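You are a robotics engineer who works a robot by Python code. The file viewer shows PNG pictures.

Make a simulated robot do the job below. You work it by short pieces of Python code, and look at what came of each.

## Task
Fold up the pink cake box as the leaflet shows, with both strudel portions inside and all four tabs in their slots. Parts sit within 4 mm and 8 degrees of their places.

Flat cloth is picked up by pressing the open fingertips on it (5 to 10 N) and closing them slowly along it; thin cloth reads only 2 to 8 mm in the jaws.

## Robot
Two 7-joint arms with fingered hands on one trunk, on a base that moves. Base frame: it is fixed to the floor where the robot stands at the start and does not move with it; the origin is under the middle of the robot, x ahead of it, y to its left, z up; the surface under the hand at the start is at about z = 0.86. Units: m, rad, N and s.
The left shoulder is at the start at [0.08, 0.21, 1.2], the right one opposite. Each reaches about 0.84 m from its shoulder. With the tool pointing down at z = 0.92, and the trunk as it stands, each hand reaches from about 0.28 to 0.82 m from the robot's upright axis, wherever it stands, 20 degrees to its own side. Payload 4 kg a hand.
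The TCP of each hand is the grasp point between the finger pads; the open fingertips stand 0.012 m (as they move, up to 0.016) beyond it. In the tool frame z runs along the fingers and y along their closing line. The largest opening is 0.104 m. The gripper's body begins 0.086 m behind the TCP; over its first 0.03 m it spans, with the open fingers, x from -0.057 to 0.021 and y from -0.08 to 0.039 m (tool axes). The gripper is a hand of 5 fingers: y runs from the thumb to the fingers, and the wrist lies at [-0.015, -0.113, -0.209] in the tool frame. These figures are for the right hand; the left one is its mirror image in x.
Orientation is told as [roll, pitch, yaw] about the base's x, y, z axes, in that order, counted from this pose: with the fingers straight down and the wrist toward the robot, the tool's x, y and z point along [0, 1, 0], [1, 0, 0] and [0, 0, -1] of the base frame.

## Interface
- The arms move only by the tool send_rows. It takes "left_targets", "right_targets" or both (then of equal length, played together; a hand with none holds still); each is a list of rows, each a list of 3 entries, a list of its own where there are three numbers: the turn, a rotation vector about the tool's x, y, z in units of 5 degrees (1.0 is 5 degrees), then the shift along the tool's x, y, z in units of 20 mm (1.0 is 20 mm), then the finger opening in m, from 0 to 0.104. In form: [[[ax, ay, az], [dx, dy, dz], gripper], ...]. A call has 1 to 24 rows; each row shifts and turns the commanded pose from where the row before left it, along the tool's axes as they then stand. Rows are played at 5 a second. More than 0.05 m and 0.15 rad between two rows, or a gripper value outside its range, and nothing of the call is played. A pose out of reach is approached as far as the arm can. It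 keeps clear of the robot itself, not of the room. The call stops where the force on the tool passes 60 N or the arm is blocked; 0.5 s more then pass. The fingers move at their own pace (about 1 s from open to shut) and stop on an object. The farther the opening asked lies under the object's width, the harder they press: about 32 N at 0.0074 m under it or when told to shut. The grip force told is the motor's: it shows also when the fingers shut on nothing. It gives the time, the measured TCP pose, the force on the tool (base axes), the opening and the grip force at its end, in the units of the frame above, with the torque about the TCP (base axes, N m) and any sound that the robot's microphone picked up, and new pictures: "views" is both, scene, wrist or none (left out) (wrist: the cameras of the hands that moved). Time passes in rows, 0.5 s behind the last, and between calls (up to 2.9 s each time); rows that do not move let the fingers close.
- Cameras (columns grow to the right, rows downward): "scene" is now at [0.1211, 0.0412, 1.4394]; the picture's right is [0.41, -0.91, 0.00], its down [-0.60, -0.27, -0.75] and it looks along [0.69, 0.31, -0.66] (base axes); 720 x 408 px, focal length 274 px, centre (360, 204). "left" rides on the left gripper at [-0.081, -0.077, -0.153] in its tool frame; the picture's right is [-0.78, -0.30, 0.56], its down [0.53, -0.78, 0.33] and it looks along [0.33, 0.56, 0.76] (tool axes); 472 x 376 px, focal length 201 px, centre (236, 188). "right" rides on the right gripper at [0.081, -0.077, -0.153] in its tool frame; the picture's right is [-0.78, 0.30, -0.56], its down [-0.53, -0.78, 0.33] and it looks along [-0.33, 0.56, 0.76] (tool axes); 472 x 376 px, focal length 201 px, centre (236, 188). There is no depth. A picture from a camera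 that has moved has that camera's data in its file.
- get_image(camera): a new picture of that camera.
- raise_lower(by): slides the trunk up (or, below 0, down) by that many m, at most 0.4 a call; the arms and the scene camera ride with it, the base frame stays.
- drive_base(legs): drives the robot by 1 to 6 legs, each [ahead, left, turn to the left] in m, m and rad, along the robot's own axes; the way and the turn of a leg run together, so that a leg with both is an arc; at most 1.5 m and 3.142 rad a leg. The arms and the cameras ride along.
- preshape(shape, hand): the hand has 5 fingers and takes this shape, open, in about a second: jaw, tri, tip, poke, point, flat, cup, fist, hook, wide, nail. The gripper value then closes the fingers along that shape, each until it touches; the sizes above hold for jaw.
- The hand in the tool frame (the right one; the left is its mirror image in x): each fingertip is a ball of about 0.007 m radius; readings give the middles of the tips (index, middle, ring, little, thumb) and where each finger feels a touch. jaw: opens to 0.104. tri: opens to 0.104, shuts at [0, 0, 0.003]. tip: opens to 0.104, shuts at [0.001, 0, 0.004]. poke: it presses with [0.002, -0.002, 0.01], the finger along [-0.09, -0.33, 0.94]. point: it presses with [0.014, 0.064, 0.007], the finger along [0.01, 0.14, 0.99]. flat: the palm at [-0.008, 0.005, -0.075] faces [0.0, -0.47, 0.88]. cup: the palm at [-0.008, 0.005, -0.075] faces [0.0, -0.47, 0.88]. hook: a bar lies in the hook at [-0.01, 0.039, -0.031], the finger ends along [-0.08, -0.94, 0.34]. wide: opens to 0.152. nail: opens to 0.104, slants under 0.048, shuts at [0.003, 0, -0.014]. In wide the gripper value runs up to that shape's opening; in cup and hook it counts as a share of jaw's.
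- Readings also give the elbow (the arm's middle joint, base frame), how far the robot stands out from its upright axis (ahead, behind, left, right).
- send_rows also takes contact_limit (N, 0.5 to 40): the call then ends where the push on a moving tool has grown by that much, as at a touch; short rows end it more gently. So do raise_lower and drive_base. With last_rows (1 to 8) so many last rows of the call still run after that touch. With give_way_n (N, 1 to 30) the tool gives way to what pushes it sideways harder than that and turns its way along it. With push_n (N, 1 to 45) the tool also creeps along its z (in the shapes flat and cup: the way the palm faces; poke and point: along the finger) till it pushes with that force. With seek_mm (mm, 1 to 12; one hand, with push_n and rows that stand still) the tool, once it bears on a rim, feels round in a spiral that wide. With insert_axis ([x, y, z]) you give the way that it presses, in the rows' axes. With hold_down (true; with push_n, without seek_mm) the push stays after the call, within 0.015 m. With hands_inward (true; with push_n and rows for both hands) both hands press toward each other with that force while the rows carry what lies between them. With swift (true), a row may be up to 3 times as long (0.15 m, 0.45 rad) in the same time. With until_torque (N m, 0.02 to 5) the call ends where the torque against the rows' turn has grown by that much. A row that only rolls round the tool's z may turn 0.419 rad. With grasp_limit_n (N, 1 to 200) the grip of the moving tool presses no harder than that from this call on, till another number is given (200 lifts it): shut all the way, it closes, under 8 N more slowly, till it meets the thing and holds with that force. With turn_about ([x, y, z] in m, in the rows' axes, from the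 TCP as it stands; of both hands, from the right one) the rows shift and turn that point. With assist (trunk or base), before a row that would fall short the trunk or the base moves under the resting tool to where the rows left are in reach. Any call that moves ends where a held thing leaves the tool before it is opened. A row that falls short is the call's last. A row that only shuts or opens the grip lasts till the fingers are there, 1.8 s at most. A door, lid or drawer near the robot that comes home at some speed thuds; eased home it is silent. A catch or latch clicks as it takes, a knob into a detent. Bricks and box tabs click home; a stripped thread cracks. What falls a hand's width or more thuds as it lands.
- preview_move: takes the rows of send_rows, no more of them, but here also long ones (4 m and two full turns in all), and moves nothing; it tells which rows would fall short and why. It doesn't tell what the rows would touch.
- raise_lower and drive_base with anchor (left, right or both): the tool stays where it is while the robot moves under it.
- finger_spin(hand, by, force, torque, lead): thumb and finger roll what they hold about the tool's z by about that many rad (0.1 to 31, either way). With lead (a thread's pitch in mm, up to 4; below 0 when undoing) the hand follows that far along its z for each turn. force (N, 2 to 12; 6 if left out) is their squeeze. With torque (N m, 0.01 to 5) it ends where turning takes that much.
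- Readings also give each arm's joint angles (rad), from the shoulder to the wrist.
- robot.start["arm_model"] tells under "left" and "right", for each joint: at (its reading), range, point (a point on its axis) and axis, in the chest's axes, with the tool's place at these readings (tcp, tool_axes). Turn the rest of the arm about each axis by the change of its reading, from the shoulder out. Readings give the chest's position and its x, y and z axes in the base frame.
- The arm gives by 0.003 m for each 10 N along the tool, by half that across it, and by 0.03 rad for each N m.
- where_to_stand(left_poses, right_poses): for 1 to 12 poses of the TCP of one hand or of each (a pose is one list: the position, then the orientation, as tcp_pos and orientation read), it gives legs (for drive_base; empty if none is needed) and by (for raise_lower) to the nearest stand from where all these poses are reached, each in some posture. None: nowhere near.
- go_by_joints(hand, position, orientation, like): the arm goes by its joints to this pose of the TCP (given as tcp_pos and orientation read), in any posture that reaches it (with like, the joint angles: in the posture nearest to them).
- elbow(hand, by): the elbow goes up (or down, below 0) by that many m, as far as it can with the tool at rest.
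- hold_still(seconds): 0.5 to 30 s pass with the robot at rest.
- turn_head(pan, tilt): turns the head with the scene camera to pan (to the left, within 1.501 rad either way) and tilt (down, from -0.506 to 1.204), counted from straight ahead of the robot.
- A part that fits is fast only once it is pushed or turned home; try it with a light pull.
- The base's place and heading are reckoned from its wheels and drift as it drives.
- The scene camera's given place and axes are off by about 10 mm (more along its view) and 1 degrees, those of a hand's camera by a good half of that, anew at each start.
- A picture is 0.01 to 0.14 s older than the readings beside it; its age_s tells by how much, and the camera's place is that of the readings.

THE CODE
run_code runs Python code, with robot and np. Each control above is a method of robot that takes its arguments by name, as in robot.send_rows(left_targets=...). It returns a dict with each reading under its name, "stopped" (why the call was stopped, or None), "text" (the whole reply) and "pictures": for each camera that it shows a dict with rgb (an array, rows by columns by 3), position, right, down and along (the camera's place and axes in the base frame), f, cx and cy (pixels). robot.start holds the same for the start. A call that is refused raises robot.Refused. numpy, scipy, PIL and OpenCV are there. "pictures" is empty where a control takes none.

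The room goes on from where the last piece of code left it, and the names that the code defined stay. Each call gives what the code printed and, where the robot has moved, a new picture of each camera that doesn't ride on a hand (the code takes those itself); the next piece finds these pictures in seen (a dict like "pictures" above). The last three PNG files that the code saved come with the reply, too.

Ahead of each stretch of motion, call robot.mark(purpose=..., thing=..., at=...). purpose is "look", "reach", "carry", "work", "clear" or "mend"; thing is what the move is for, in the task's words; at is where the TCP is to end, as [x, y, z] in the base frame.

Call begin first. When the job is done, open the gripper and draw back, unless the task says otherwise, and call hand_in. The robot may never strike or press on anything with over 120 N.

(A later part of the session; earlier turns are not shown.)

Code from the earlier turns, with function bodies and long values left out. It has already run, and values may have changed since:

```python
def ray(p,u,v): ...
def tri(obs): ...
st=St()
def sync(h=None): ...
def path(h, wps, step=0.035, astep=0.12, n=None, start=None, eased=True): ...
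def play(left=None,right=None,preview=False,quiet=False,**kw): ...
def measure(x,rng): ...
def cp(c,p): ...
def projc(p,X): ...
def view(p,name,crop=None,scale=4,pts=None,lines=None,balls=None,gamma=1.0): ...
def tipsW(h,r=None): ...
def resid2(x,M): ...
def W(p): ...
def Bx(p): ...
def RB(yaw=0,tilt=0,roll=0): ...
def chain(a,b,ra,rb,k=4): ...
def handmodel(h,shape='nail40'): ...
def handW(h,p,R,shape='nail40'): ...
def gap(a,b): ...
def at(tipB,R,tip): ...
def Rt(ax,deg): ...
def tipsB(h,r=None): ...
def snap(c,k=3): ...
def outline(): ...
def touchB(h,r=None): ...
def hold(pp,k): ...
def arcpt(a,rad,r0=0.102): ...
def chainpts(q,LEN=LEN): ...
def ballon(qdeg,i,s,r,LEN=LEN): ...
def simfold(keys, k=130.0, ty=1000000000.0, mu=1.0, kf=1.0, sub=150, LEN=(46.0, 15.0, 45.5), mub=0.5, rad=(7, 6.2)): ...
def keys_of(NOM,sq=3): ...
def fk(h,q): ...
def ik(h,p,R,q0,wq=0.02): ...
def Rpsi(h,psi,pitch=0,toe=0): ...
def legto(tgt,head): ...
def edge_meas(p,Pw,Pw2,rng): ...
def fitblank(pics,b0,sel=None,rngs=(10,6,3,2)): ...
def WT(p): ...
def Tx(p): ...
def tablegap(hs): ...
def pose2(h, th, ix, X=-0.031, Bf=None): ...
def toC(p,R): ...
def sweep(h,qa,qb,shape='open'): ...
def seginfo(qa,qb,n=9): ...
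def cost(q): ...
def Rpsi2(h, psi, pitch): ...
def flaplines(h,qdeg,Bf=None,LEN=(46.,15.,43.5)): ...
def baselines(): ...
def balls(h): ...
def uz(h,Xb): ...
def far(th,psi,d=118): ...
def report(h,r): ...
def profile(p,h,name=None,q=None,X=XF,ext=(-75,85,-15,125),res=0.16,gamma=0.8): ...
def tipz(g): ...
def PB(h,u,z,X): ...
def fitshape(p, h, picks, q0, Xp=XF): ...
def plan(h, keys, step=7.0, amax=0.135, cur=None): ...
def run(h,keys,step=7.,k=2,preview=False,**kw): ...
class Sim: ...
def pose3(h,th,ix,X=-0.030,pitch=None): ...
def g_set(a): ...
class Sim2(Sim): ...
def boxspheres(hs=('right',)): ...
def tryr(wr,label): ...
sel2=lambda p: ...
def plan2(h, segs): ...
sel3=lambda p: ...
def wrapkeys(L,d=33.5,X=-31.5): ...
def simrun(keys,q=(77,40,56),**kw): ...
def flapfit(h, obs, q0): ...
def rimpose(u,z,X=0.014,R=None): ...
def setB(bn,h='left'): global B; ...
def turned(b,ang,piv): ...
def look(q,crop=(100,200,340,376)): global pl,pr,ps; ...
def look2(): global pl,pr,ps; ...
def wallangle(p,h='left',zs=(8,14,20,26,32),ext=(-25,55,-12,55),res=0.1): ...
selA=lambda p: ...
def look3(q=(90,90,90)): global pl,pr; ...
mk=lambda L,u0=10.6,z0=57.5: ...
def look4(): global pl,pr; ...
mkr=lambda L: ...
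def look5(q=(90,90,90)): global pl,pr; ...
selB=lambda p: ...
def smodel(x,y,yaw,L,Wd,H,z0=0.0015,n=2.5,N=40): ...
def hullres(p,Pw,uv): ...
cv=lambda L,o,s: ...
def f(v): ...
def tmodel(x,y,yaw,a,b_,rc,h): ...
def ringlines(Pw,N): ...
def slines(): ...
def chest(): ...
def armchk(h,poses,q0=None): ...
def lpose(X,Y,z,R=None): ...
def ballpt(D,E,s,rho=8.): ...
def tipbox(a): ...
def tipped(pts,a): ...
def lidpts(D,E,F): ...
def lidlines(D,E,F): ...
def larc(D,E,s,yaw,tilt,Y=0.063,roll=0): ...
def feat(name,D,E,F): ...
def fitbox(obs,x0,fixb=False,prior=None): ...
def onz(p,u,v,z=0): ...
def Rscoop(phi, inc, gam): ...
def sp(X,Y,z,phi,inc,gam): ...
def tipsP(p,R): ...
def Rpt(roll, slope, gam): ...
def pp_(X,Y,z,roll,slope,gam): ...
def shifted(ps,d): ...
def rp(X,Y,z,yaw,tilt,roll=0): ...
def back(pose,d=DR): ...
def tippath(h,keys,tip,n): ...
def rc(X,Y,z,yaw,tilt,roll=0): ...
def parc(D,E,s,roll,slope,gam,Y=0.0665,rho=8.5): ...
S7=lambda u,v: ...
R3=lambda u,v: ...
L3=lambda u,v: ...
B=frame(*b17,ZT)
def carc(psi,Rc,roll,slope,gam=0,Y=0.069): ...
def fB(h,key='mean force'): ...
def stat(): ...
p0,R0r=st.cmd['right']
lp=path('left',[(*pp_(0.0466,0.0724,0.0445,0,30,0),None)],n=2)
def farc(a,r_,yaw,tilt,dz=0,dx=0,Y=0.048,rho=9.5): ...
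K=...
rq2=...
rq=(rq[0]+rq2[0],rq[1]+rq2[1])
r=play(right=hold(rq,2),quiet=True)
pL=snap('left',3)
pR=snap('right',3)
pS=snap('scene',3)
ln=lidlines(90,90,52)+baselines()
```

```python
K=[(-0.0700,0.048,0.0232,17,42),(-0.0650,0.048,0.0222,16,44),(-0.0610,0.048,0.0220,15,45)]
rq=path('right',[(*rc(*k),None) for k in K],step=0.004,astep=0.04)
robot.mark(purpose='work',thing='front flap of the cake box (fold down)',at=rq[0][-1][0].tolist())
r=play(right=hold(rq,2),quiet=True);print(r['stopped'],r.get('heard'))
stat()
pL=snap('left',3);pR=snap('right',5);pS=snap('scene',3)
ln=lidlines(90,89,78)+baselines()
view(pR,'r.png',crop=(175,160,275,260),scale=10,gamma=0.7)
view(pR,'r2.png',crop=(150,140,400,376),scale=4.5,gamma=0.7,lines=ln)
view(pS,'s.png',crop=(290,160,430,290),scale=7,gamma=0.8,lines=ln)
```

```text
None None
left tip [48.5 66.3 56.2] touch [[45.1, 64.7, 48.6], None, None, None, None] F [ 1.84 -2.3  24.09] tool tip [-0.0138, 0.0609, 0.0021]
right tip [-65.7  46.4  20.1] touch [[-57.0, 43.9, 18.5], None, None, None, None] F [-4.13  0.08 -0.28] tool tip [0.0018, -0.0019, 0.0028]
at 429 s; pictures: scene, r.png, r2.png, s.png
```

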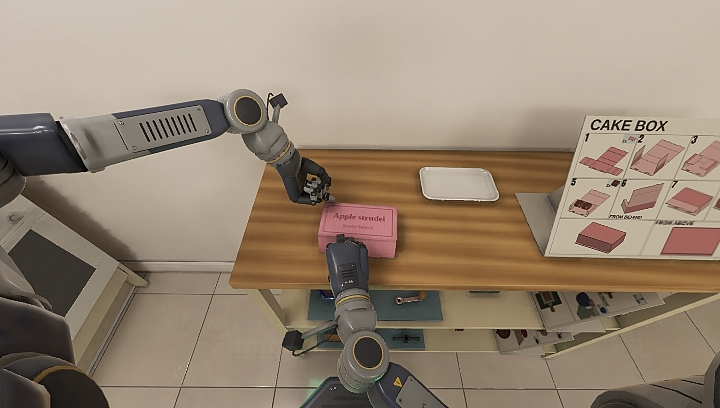

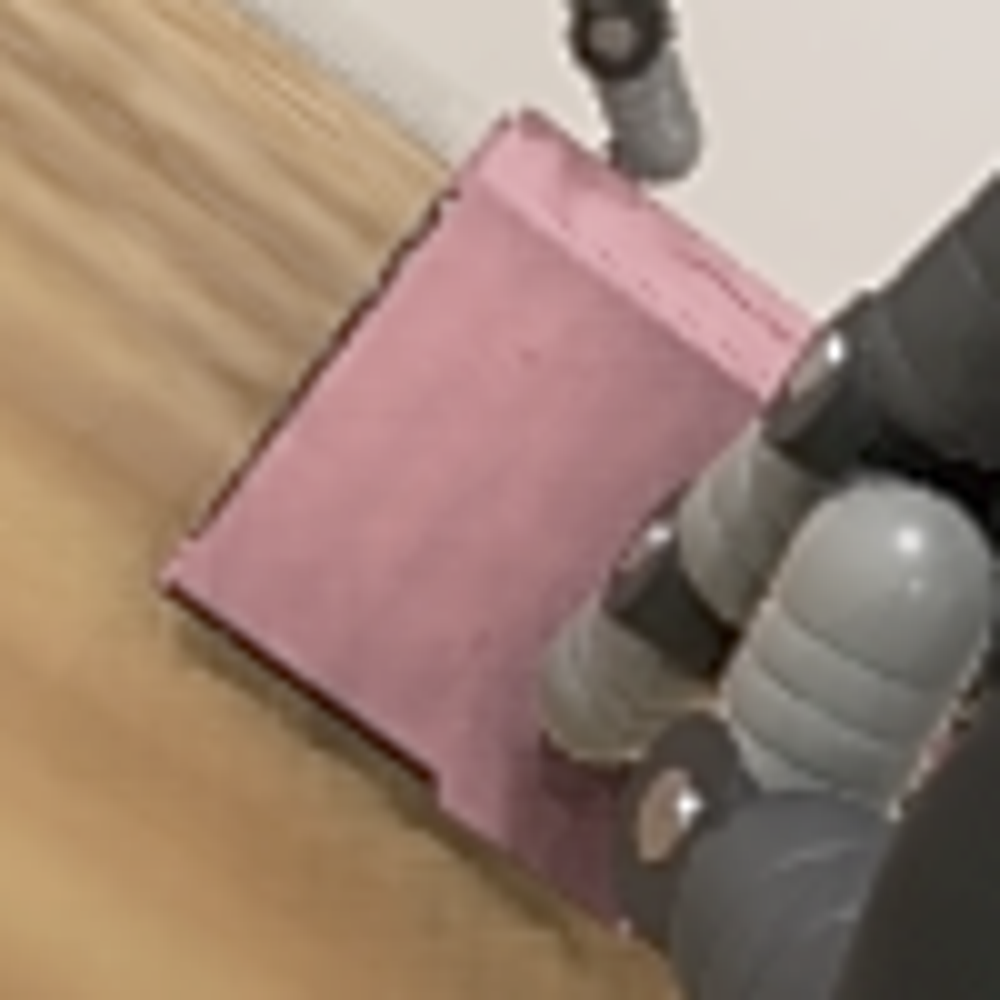

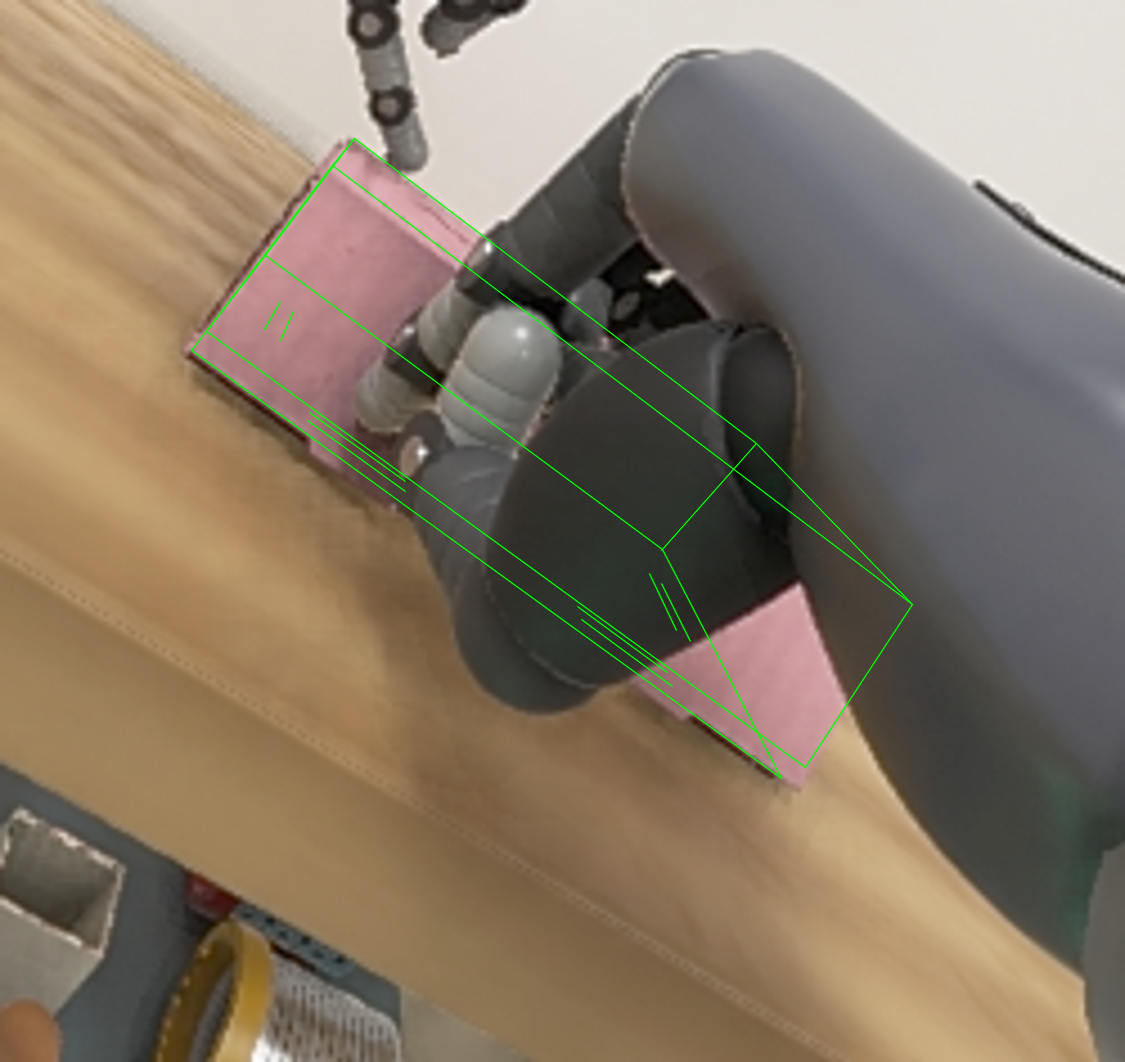

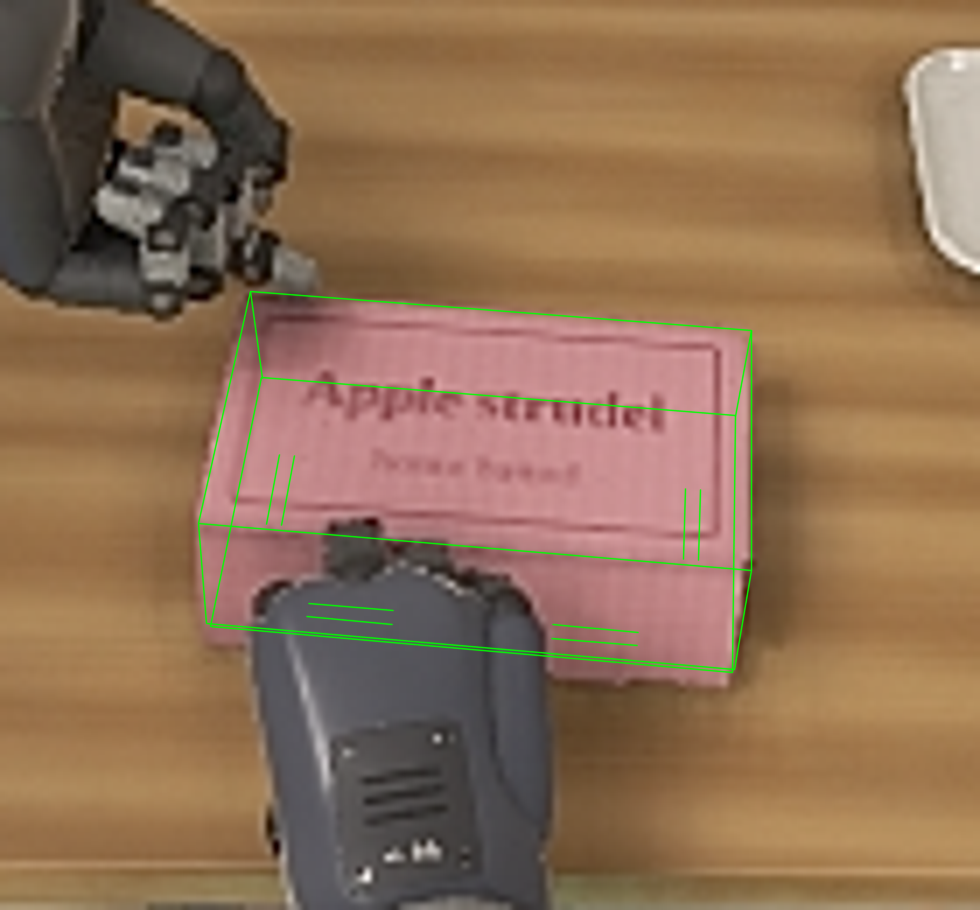

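```python
def onY(p,u,v,Y):
    o,d=ray(p,u,v);o=Bx(o);d=d@B[1];t=(Y-o[1])/d[1];return o+t*d
for nm,ob in (('BR',[(pR,327.8,314.9),(pS,394,258.1)]),('BL',[(pR,193.3,218.7),(pS,319.3,251.9)]),('TL',[(pR,221.7,177.8),(pS,318.4,234.3)])):
    X,e=tri(ob);print(nm,(Bx(X)*1000).round(1),e)
def onX(p,u,v,X):
    o,d=ray(p,u,v);o=Bx(o);d=d@B[1];t=(X-o[0])/d[0];return o+t*d
for X in (-0.064,-0.062): print((onX(pR,218.7,240.3,X)*1000).round(1),(onX(pR,218.9,237.3,X)*1000).round(1),(onX(pR,150+683/4.5,140+721/4.5,X)*1000).round(1))
print('base corner',(onz(pR,191.0,218.0)*1000).round(1),Bx(pR['position']))
view(pR,'r.png',crop=(280,260,345,325),scale=15,gamma=0.7)
view(pS,'s.png',crop=(305,220,410,270),scale=10,gamma=0.7)
```

```text
BR [-61.9 -82.9   3.8] [array([0.1, 0.2]), array([-0.1, -0.1])]
BL [-62.8  83.8   3.3] [array([-0.3, -0.3]), array([0.2, 0.1])]
TL [-44.5  85.2  47.6] [array([0.1, 0.1]), array([-0.1, -0. ])]
[-64.   52.    1.1] [-64.   53.6   3.6] [-64.  -50.    1.2]
[-62.   51.6   0.2] [-62.   53.3   2.8] [-62.  -51.5   0.4]
base corner [-57.   85.6   0. ] [-0.2429  0.0836  0.0773]
at 429 s; pictures: r.png, s.png
```

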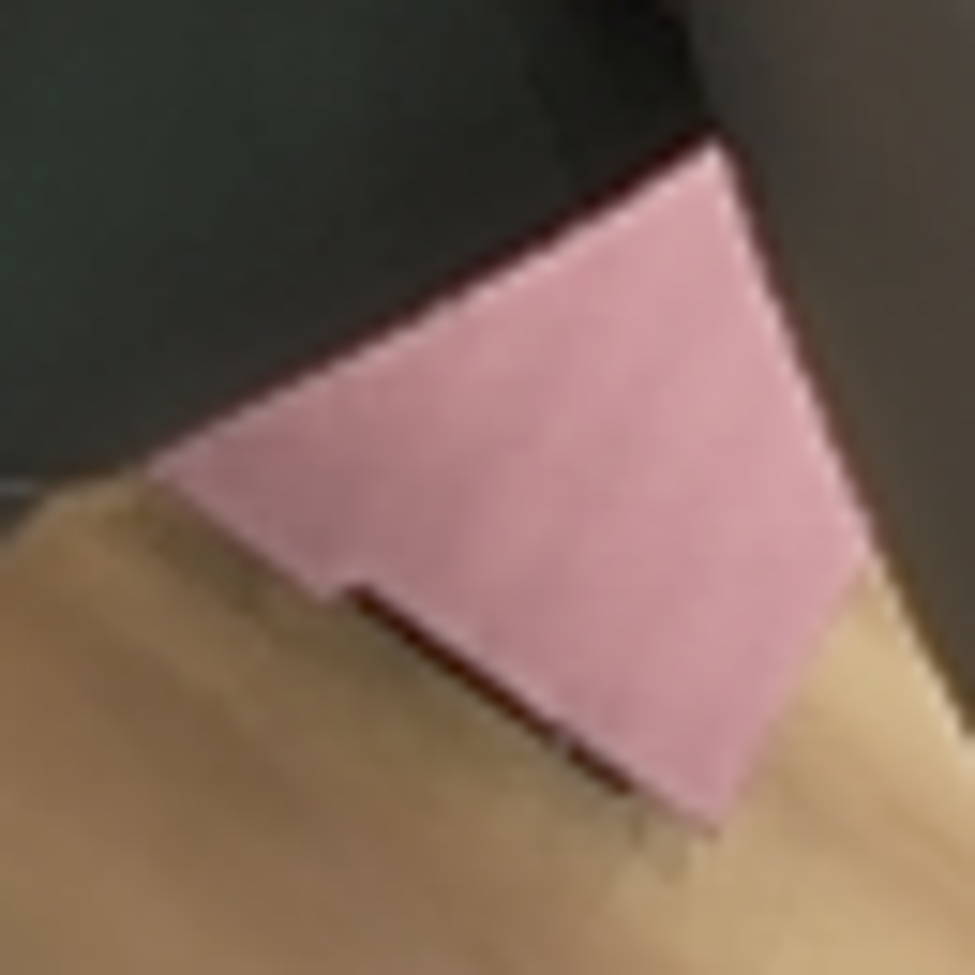

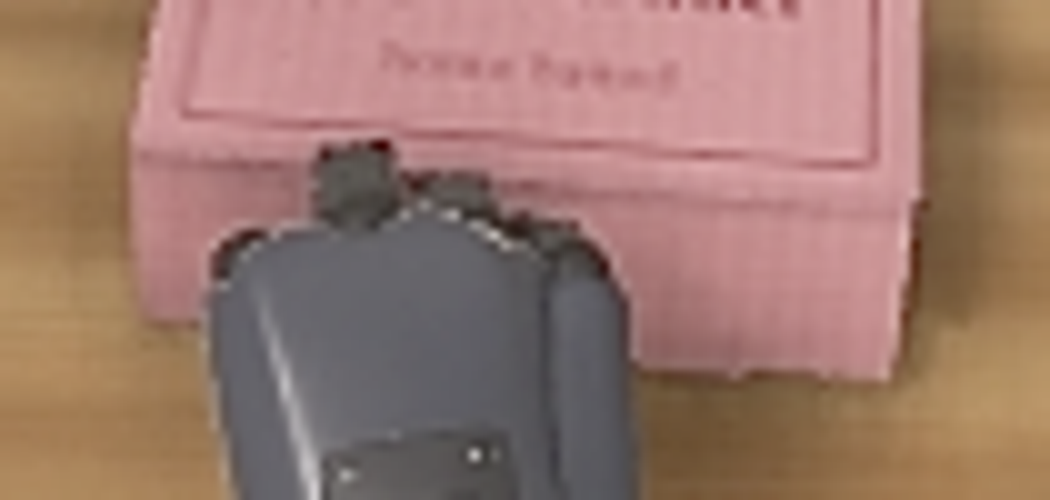

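```python
lp=path('left',[(*pp_(0.0428,0.0728,0.0472,0,30,0),None)],n=3)
K=[(-0.0605,0.048,0.0230,15,45),(-0.0595,0.048,0.0260,15,45),(-0.0585,0.048,0.0285,15,45)]
rq=path('right',[(*rc(*k),None) for k in K],n=4,eased=False)
robot.mark(purpose='work',thing='front flap of the cake box (tabs over the lip)',at=rq[0][-1][0].tolist())
r=play(left=lp,right=hold(rq,2),quiet=True);print(r['stopped'],r.get('heard'))
stat()
pL=snap('left',3);pR=snap('right',5);pS=snap('scene',5)
view(pR,'r.png',crop=(175,160,275,260),scale=10,gamma=0.7)
view(pR,'r2.png',crop=(280,260,345,325),scale=15,gamma=0.7)
view(pS,'s.png',crop=(305,195,410,270),scale=10,gamma=0.7)
```

```text
None None
left tip [48.9 71.5 55.9] touch [[44.7, 68.5, 48.1], None, None, None, None] F [ 6.17 -3.54 15.11] tool tip [-0.0151, 0.0608, -0.0019]
right tip [-59.5  45.9  28.6] touch [[-51.8, 43.1, 24.4], None, None, None, None] F [-4.39 -0.37  0.01] tool tip [0.0018, 0.0011, 0.0023]
at 431 s; pictures: scene, r.png, r2.png, s.png
```

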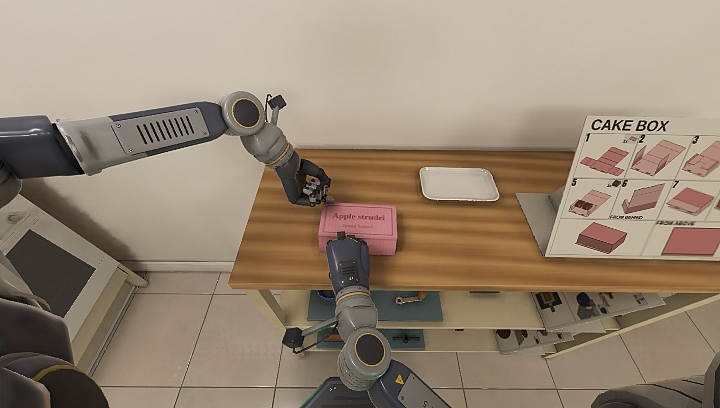

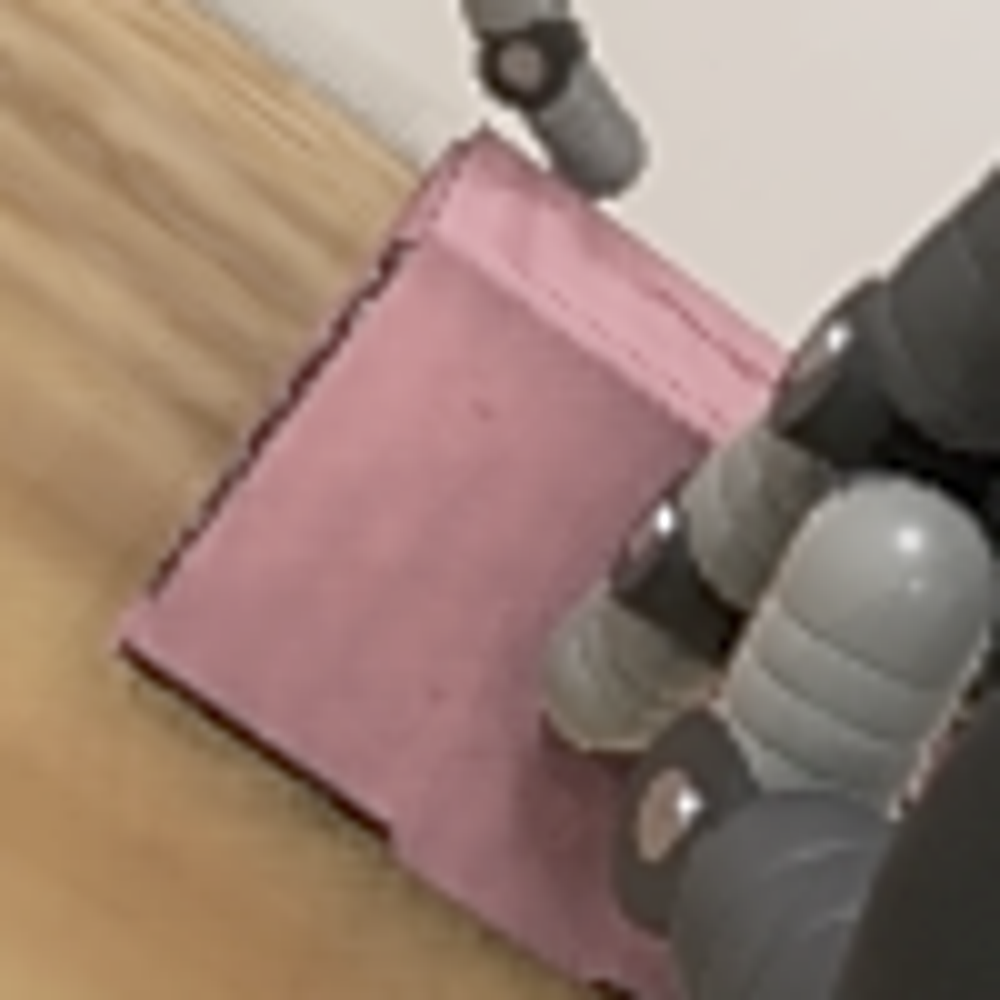

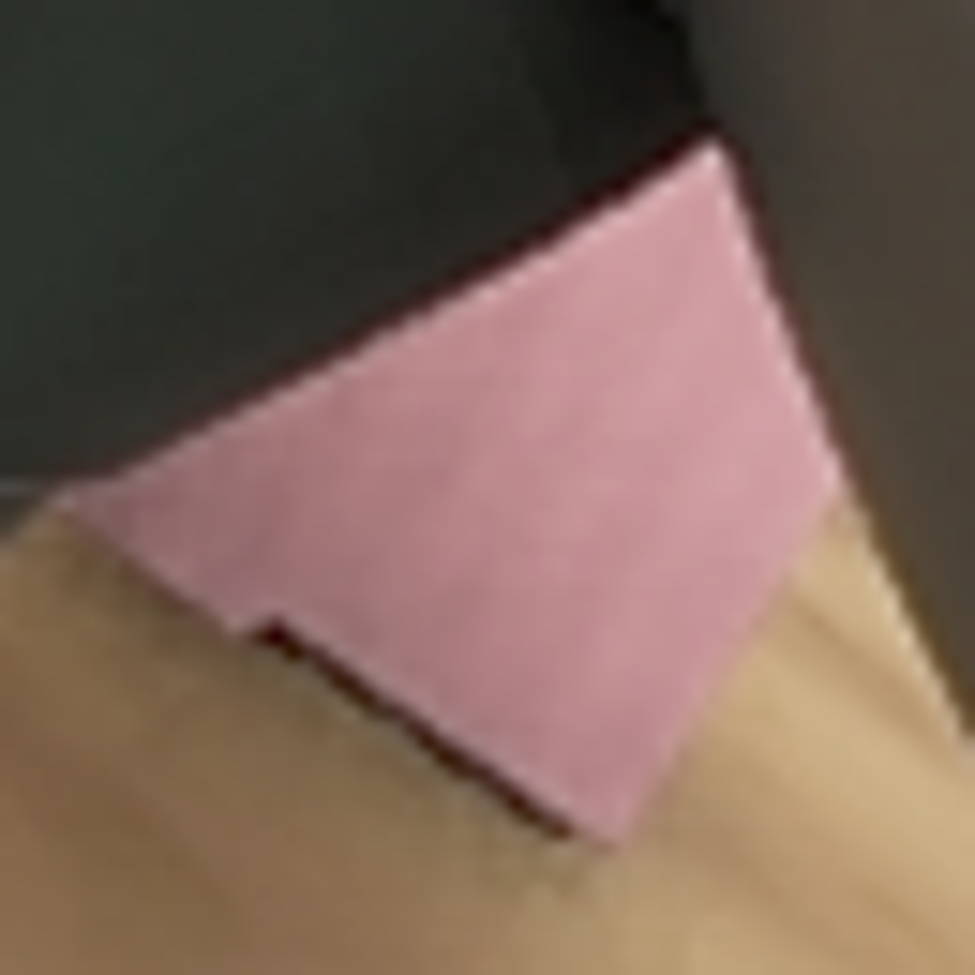

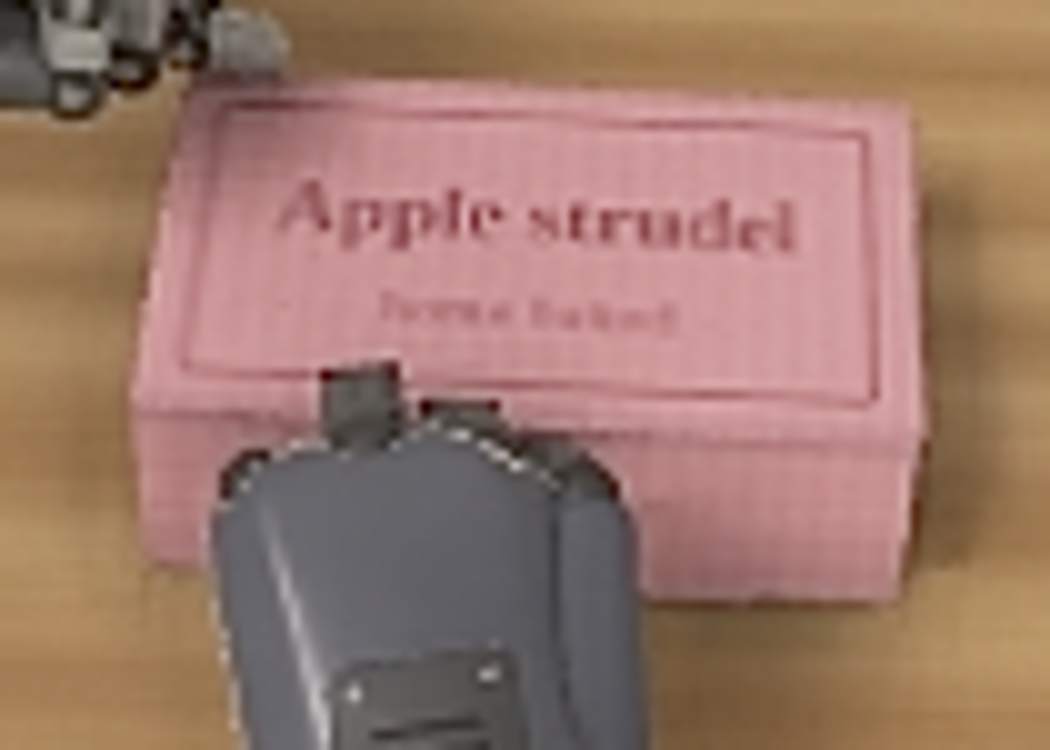

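```python
for nm,ob in (('BR',[(pR,321.1,316.5),(pS,394.7,255.4)]),('BL',[(pR,188.5,224.8),(pS,319.6,251.2)]),('TL',[(pR,217.5,183.5),(pS,318.3,235.3)])):
    X,e=tri(ob);print(nm,(Bx(X)*1000).round(1),e)
for X in (-0.060,-0.058): print((onX(pR,175+39.2,160+85.2,X)*1000).round(1),(onX(pR,175+39.2,160+82.2,X)*1000).round(1),(onX(pR,280+237/15,260+638/15,X)*1000).round(1))
print('base corner',(onz(pR,186.0,224.0)*1000).round(1),(onz(pR,280+570/15,260+828/15)*1000).round(1),Bx(pR['position']))
ln=lidlines(90,90,75)+baselines()
view(pL,'l.png',crop=(170,120,320,280),scale=6.5,gamma=0.7)
view(pR,'r.png',crop=(180,165,240,235),scale=15,gamma=0.6)
```

```text
BR [-54.  -84.1   4.2] [array([0.3, 0.6]), array([-0.1, -0.2])]
BL [-61.   82.1   4.8] [array([-0.8, -1. ]), array([0.5, 0.2])]
TL [-47.2  83.4  49.4] [array([-0.5, -0.6]), array([0.3, 0.1])]
[-60.   50.2   2.5] [-60.   51.9   4.9] [-60.  -48.6   3.6]
[-58.   49.8   1.5] [-58.   51.6   4. ] [-58.  -50.    2.7]
base corner [-53.1  83.3   0. ] [-45.5 -87.5   0. ] [-0.2371  0.0814  0.0846]
at 431 s; pictures: l.png, r.png
```

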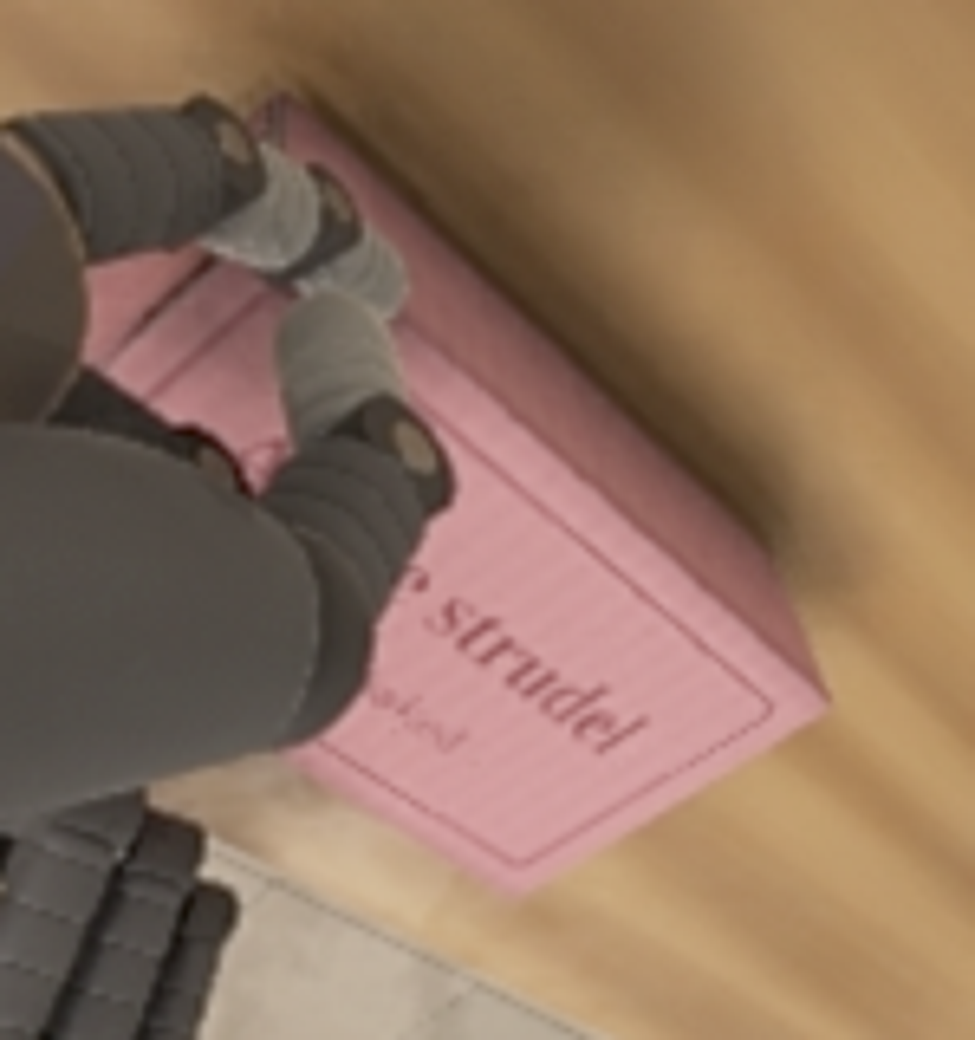

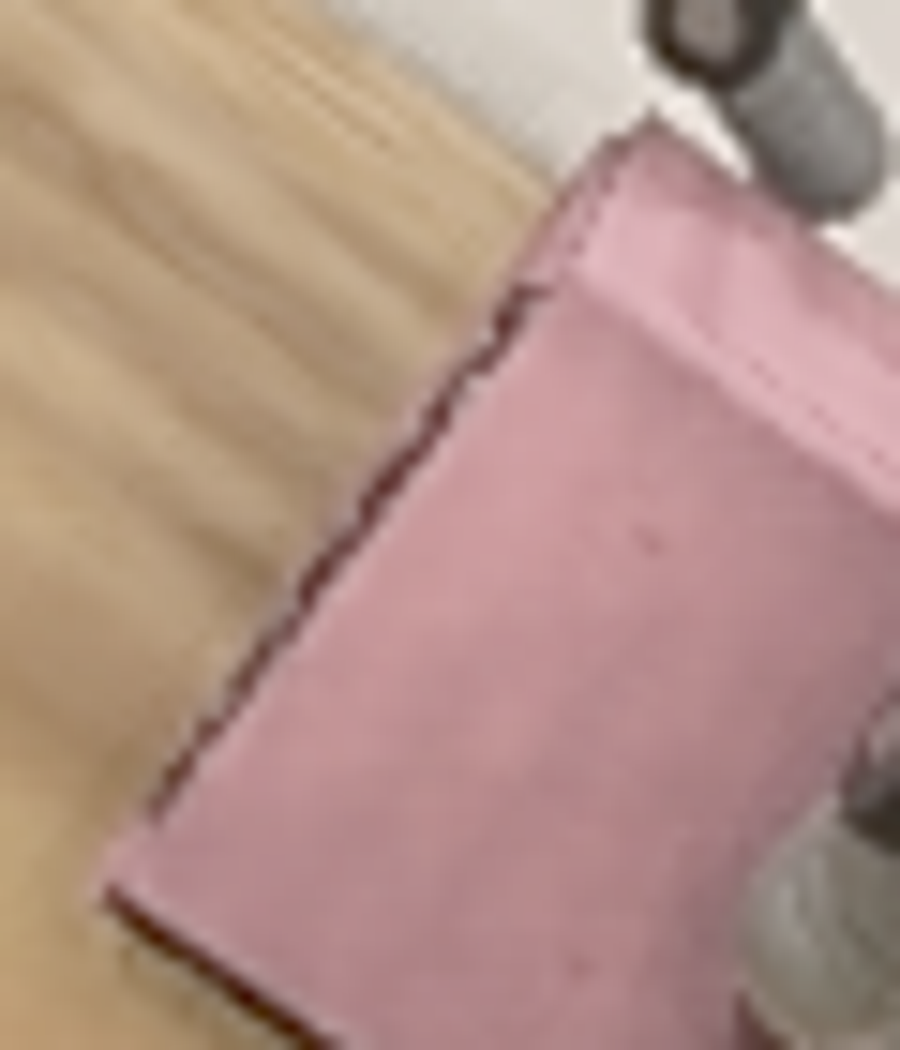

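```python
lp=path('left',[(*pp_(0.0412,0.0718,0.0472,0,30,0),None)],n=2)
K=[(-0.0575,0.048,0.0290,15,45),(-0.0568,0.048,0.0325,15,45)]
rq=path('right',[(*rc(*k),None) for k in K],n=4,eased=False)
robot.mark(purpose='work',thing='front flap of the cake box (tabs over the lip)',at=rq[0][-1][0].tolist())
r=play(left=lp,right=hold(rq,2),quiet=True);print(r['stopped'],r.get('heard'))
stat()
pL=snap('left',3);pR=snap('right',5);pS=snap('scene',5)
view(pR,'r.png',crop=(170,165,270,265),scale=10,gamma=0.7)
view(pR,'r2.png',crop=(275,260,340,325),scale=15,gamma=0.7)
view(pS,'s.png',crop=(305,195,410,270),scale=10,gamma=0.7)
```

```text
None None
left tip [46.6 69.4 57.9] touch [[43.1, 69.6, 49.2], None, None, None, None] F [ 8.02 -0.33 18.38] tool tip [-0.0137, 0.0603, 0.0022]
right tip [-60.5  46.9  33.1] touch [[-53.4, 43.9, 30.0], None, None, None, None] F [-4.1  -0.14 -0.7 ] tool tip [0.0019, -0.0004, 0.0026]
at 432 s; pictures: scene, r.png, r2.png, s.png
```

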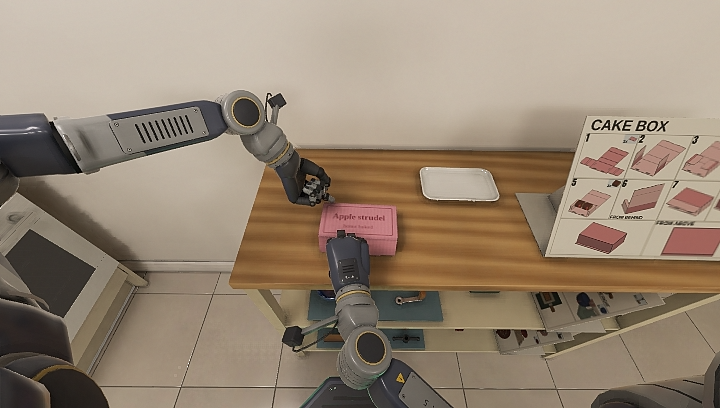

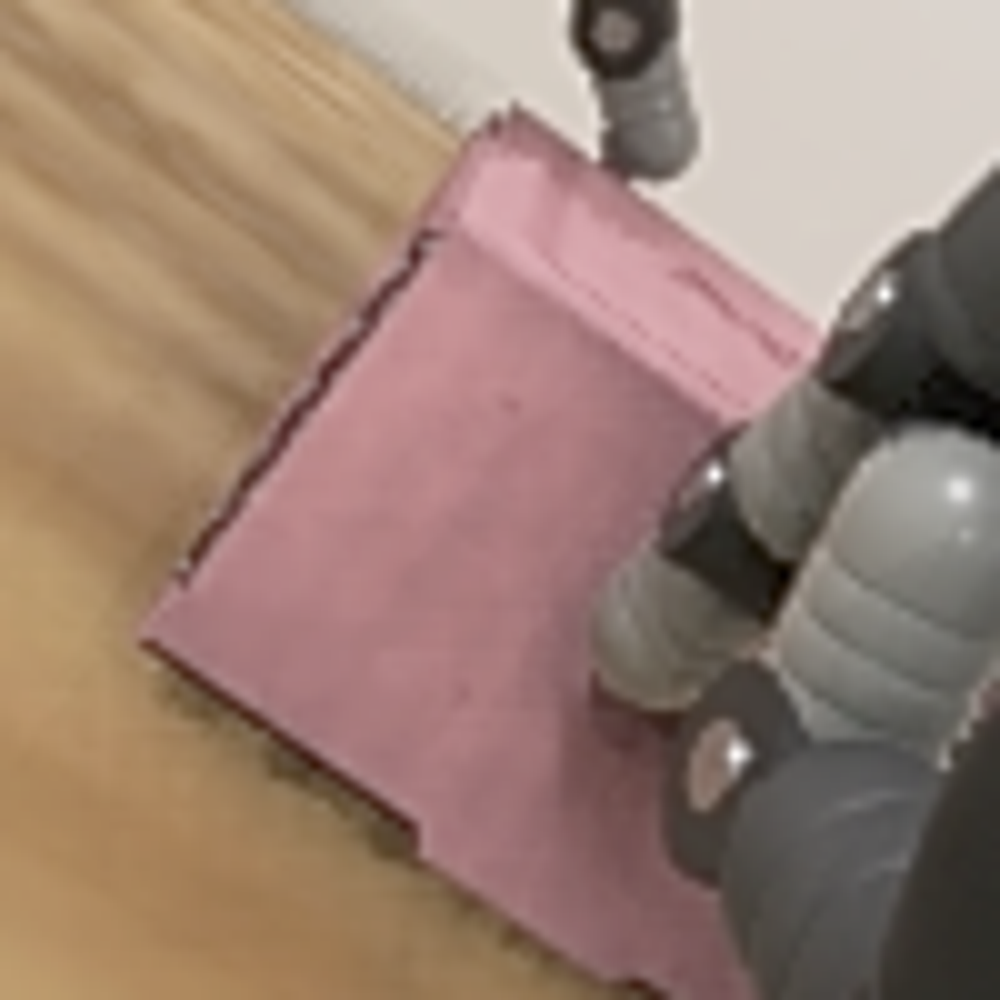

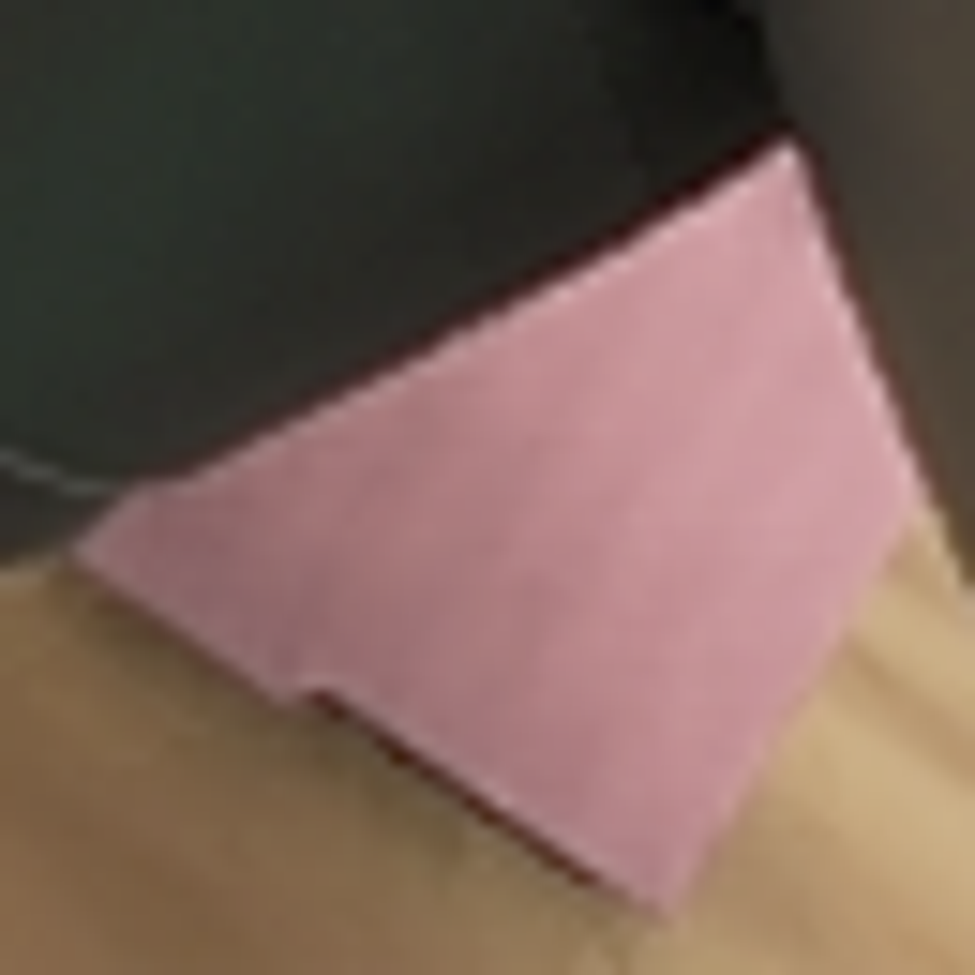

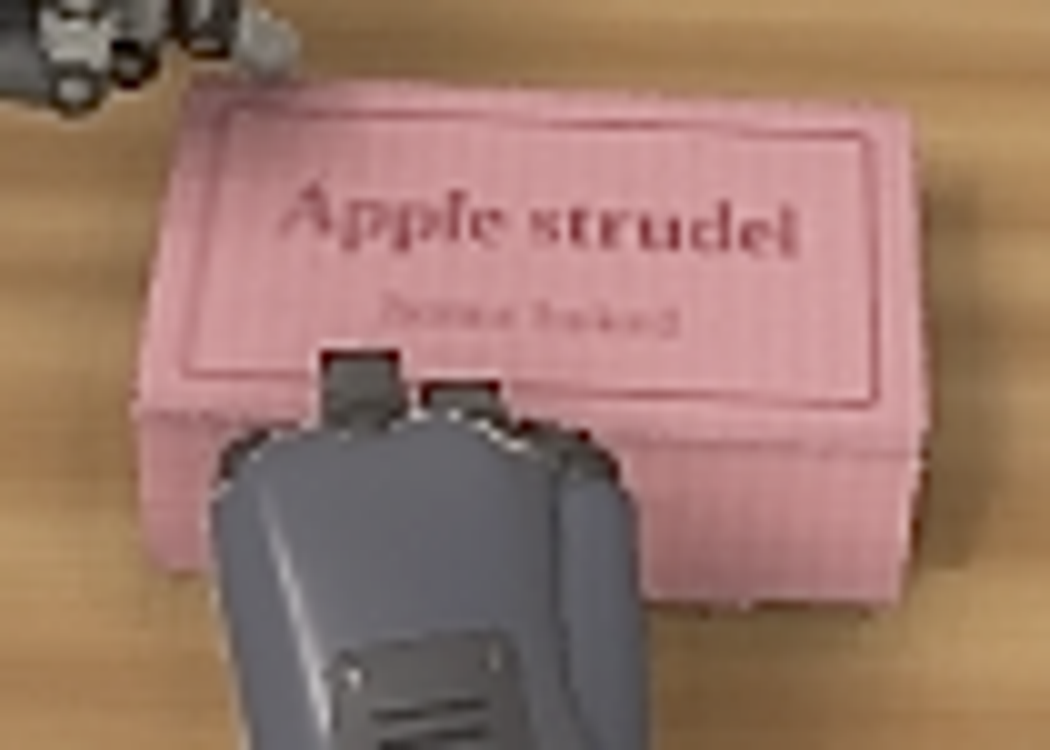

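```python
K=[(-0.0548,0.0485,0.0325,15,45),(-0.0530,0.049,0.0332,15,45),(-0.0520,0.0492,0.0355,15,45),(-0.0513,0.0494,0.0375,15,45)]
rq=([rc(*k) for k in K],[st.grip['right']]*4)
robot.mark(purpose='work',thing='front flap of the cake box (tabs over the lip)',at=rq[0][-1][0].tolist())
r=play(right=hold(rq,2),quiet=True);print(r['stopped'],r.get('heard'))
stat()
pL=snap('left',3);pR=snap('right',5);pS=snap('scene',5)
view(pR,'r.png',crop=(165,165,265,265),scale=10,gamma=0.7)
view(pR,'r2.png',crop=(270,265,335,330),scale=15,gamma=0.7)
view(pS,'s.png',crop=(305,195,410,270),scale=10,gamma=0.7)
```

```text
None None
left tip [47.7 72.1 55.5] touch [[43.9, 68.4, 48.6], None, None, None, None] F [ 7.8  -1.24 15.66] tool tip [-0.0144, 0.0627, -0.0028]
right tip [-52.6  45.1  36. ] touch [[-46.2, 42.6, 32.2], None, None, None, None] F [-5.62 -0.61 -1.08] tool tip [0.0009, 0.0015, 0.0034]
at 434 s; pictures: scene, r.png, r2.png, s.png
```

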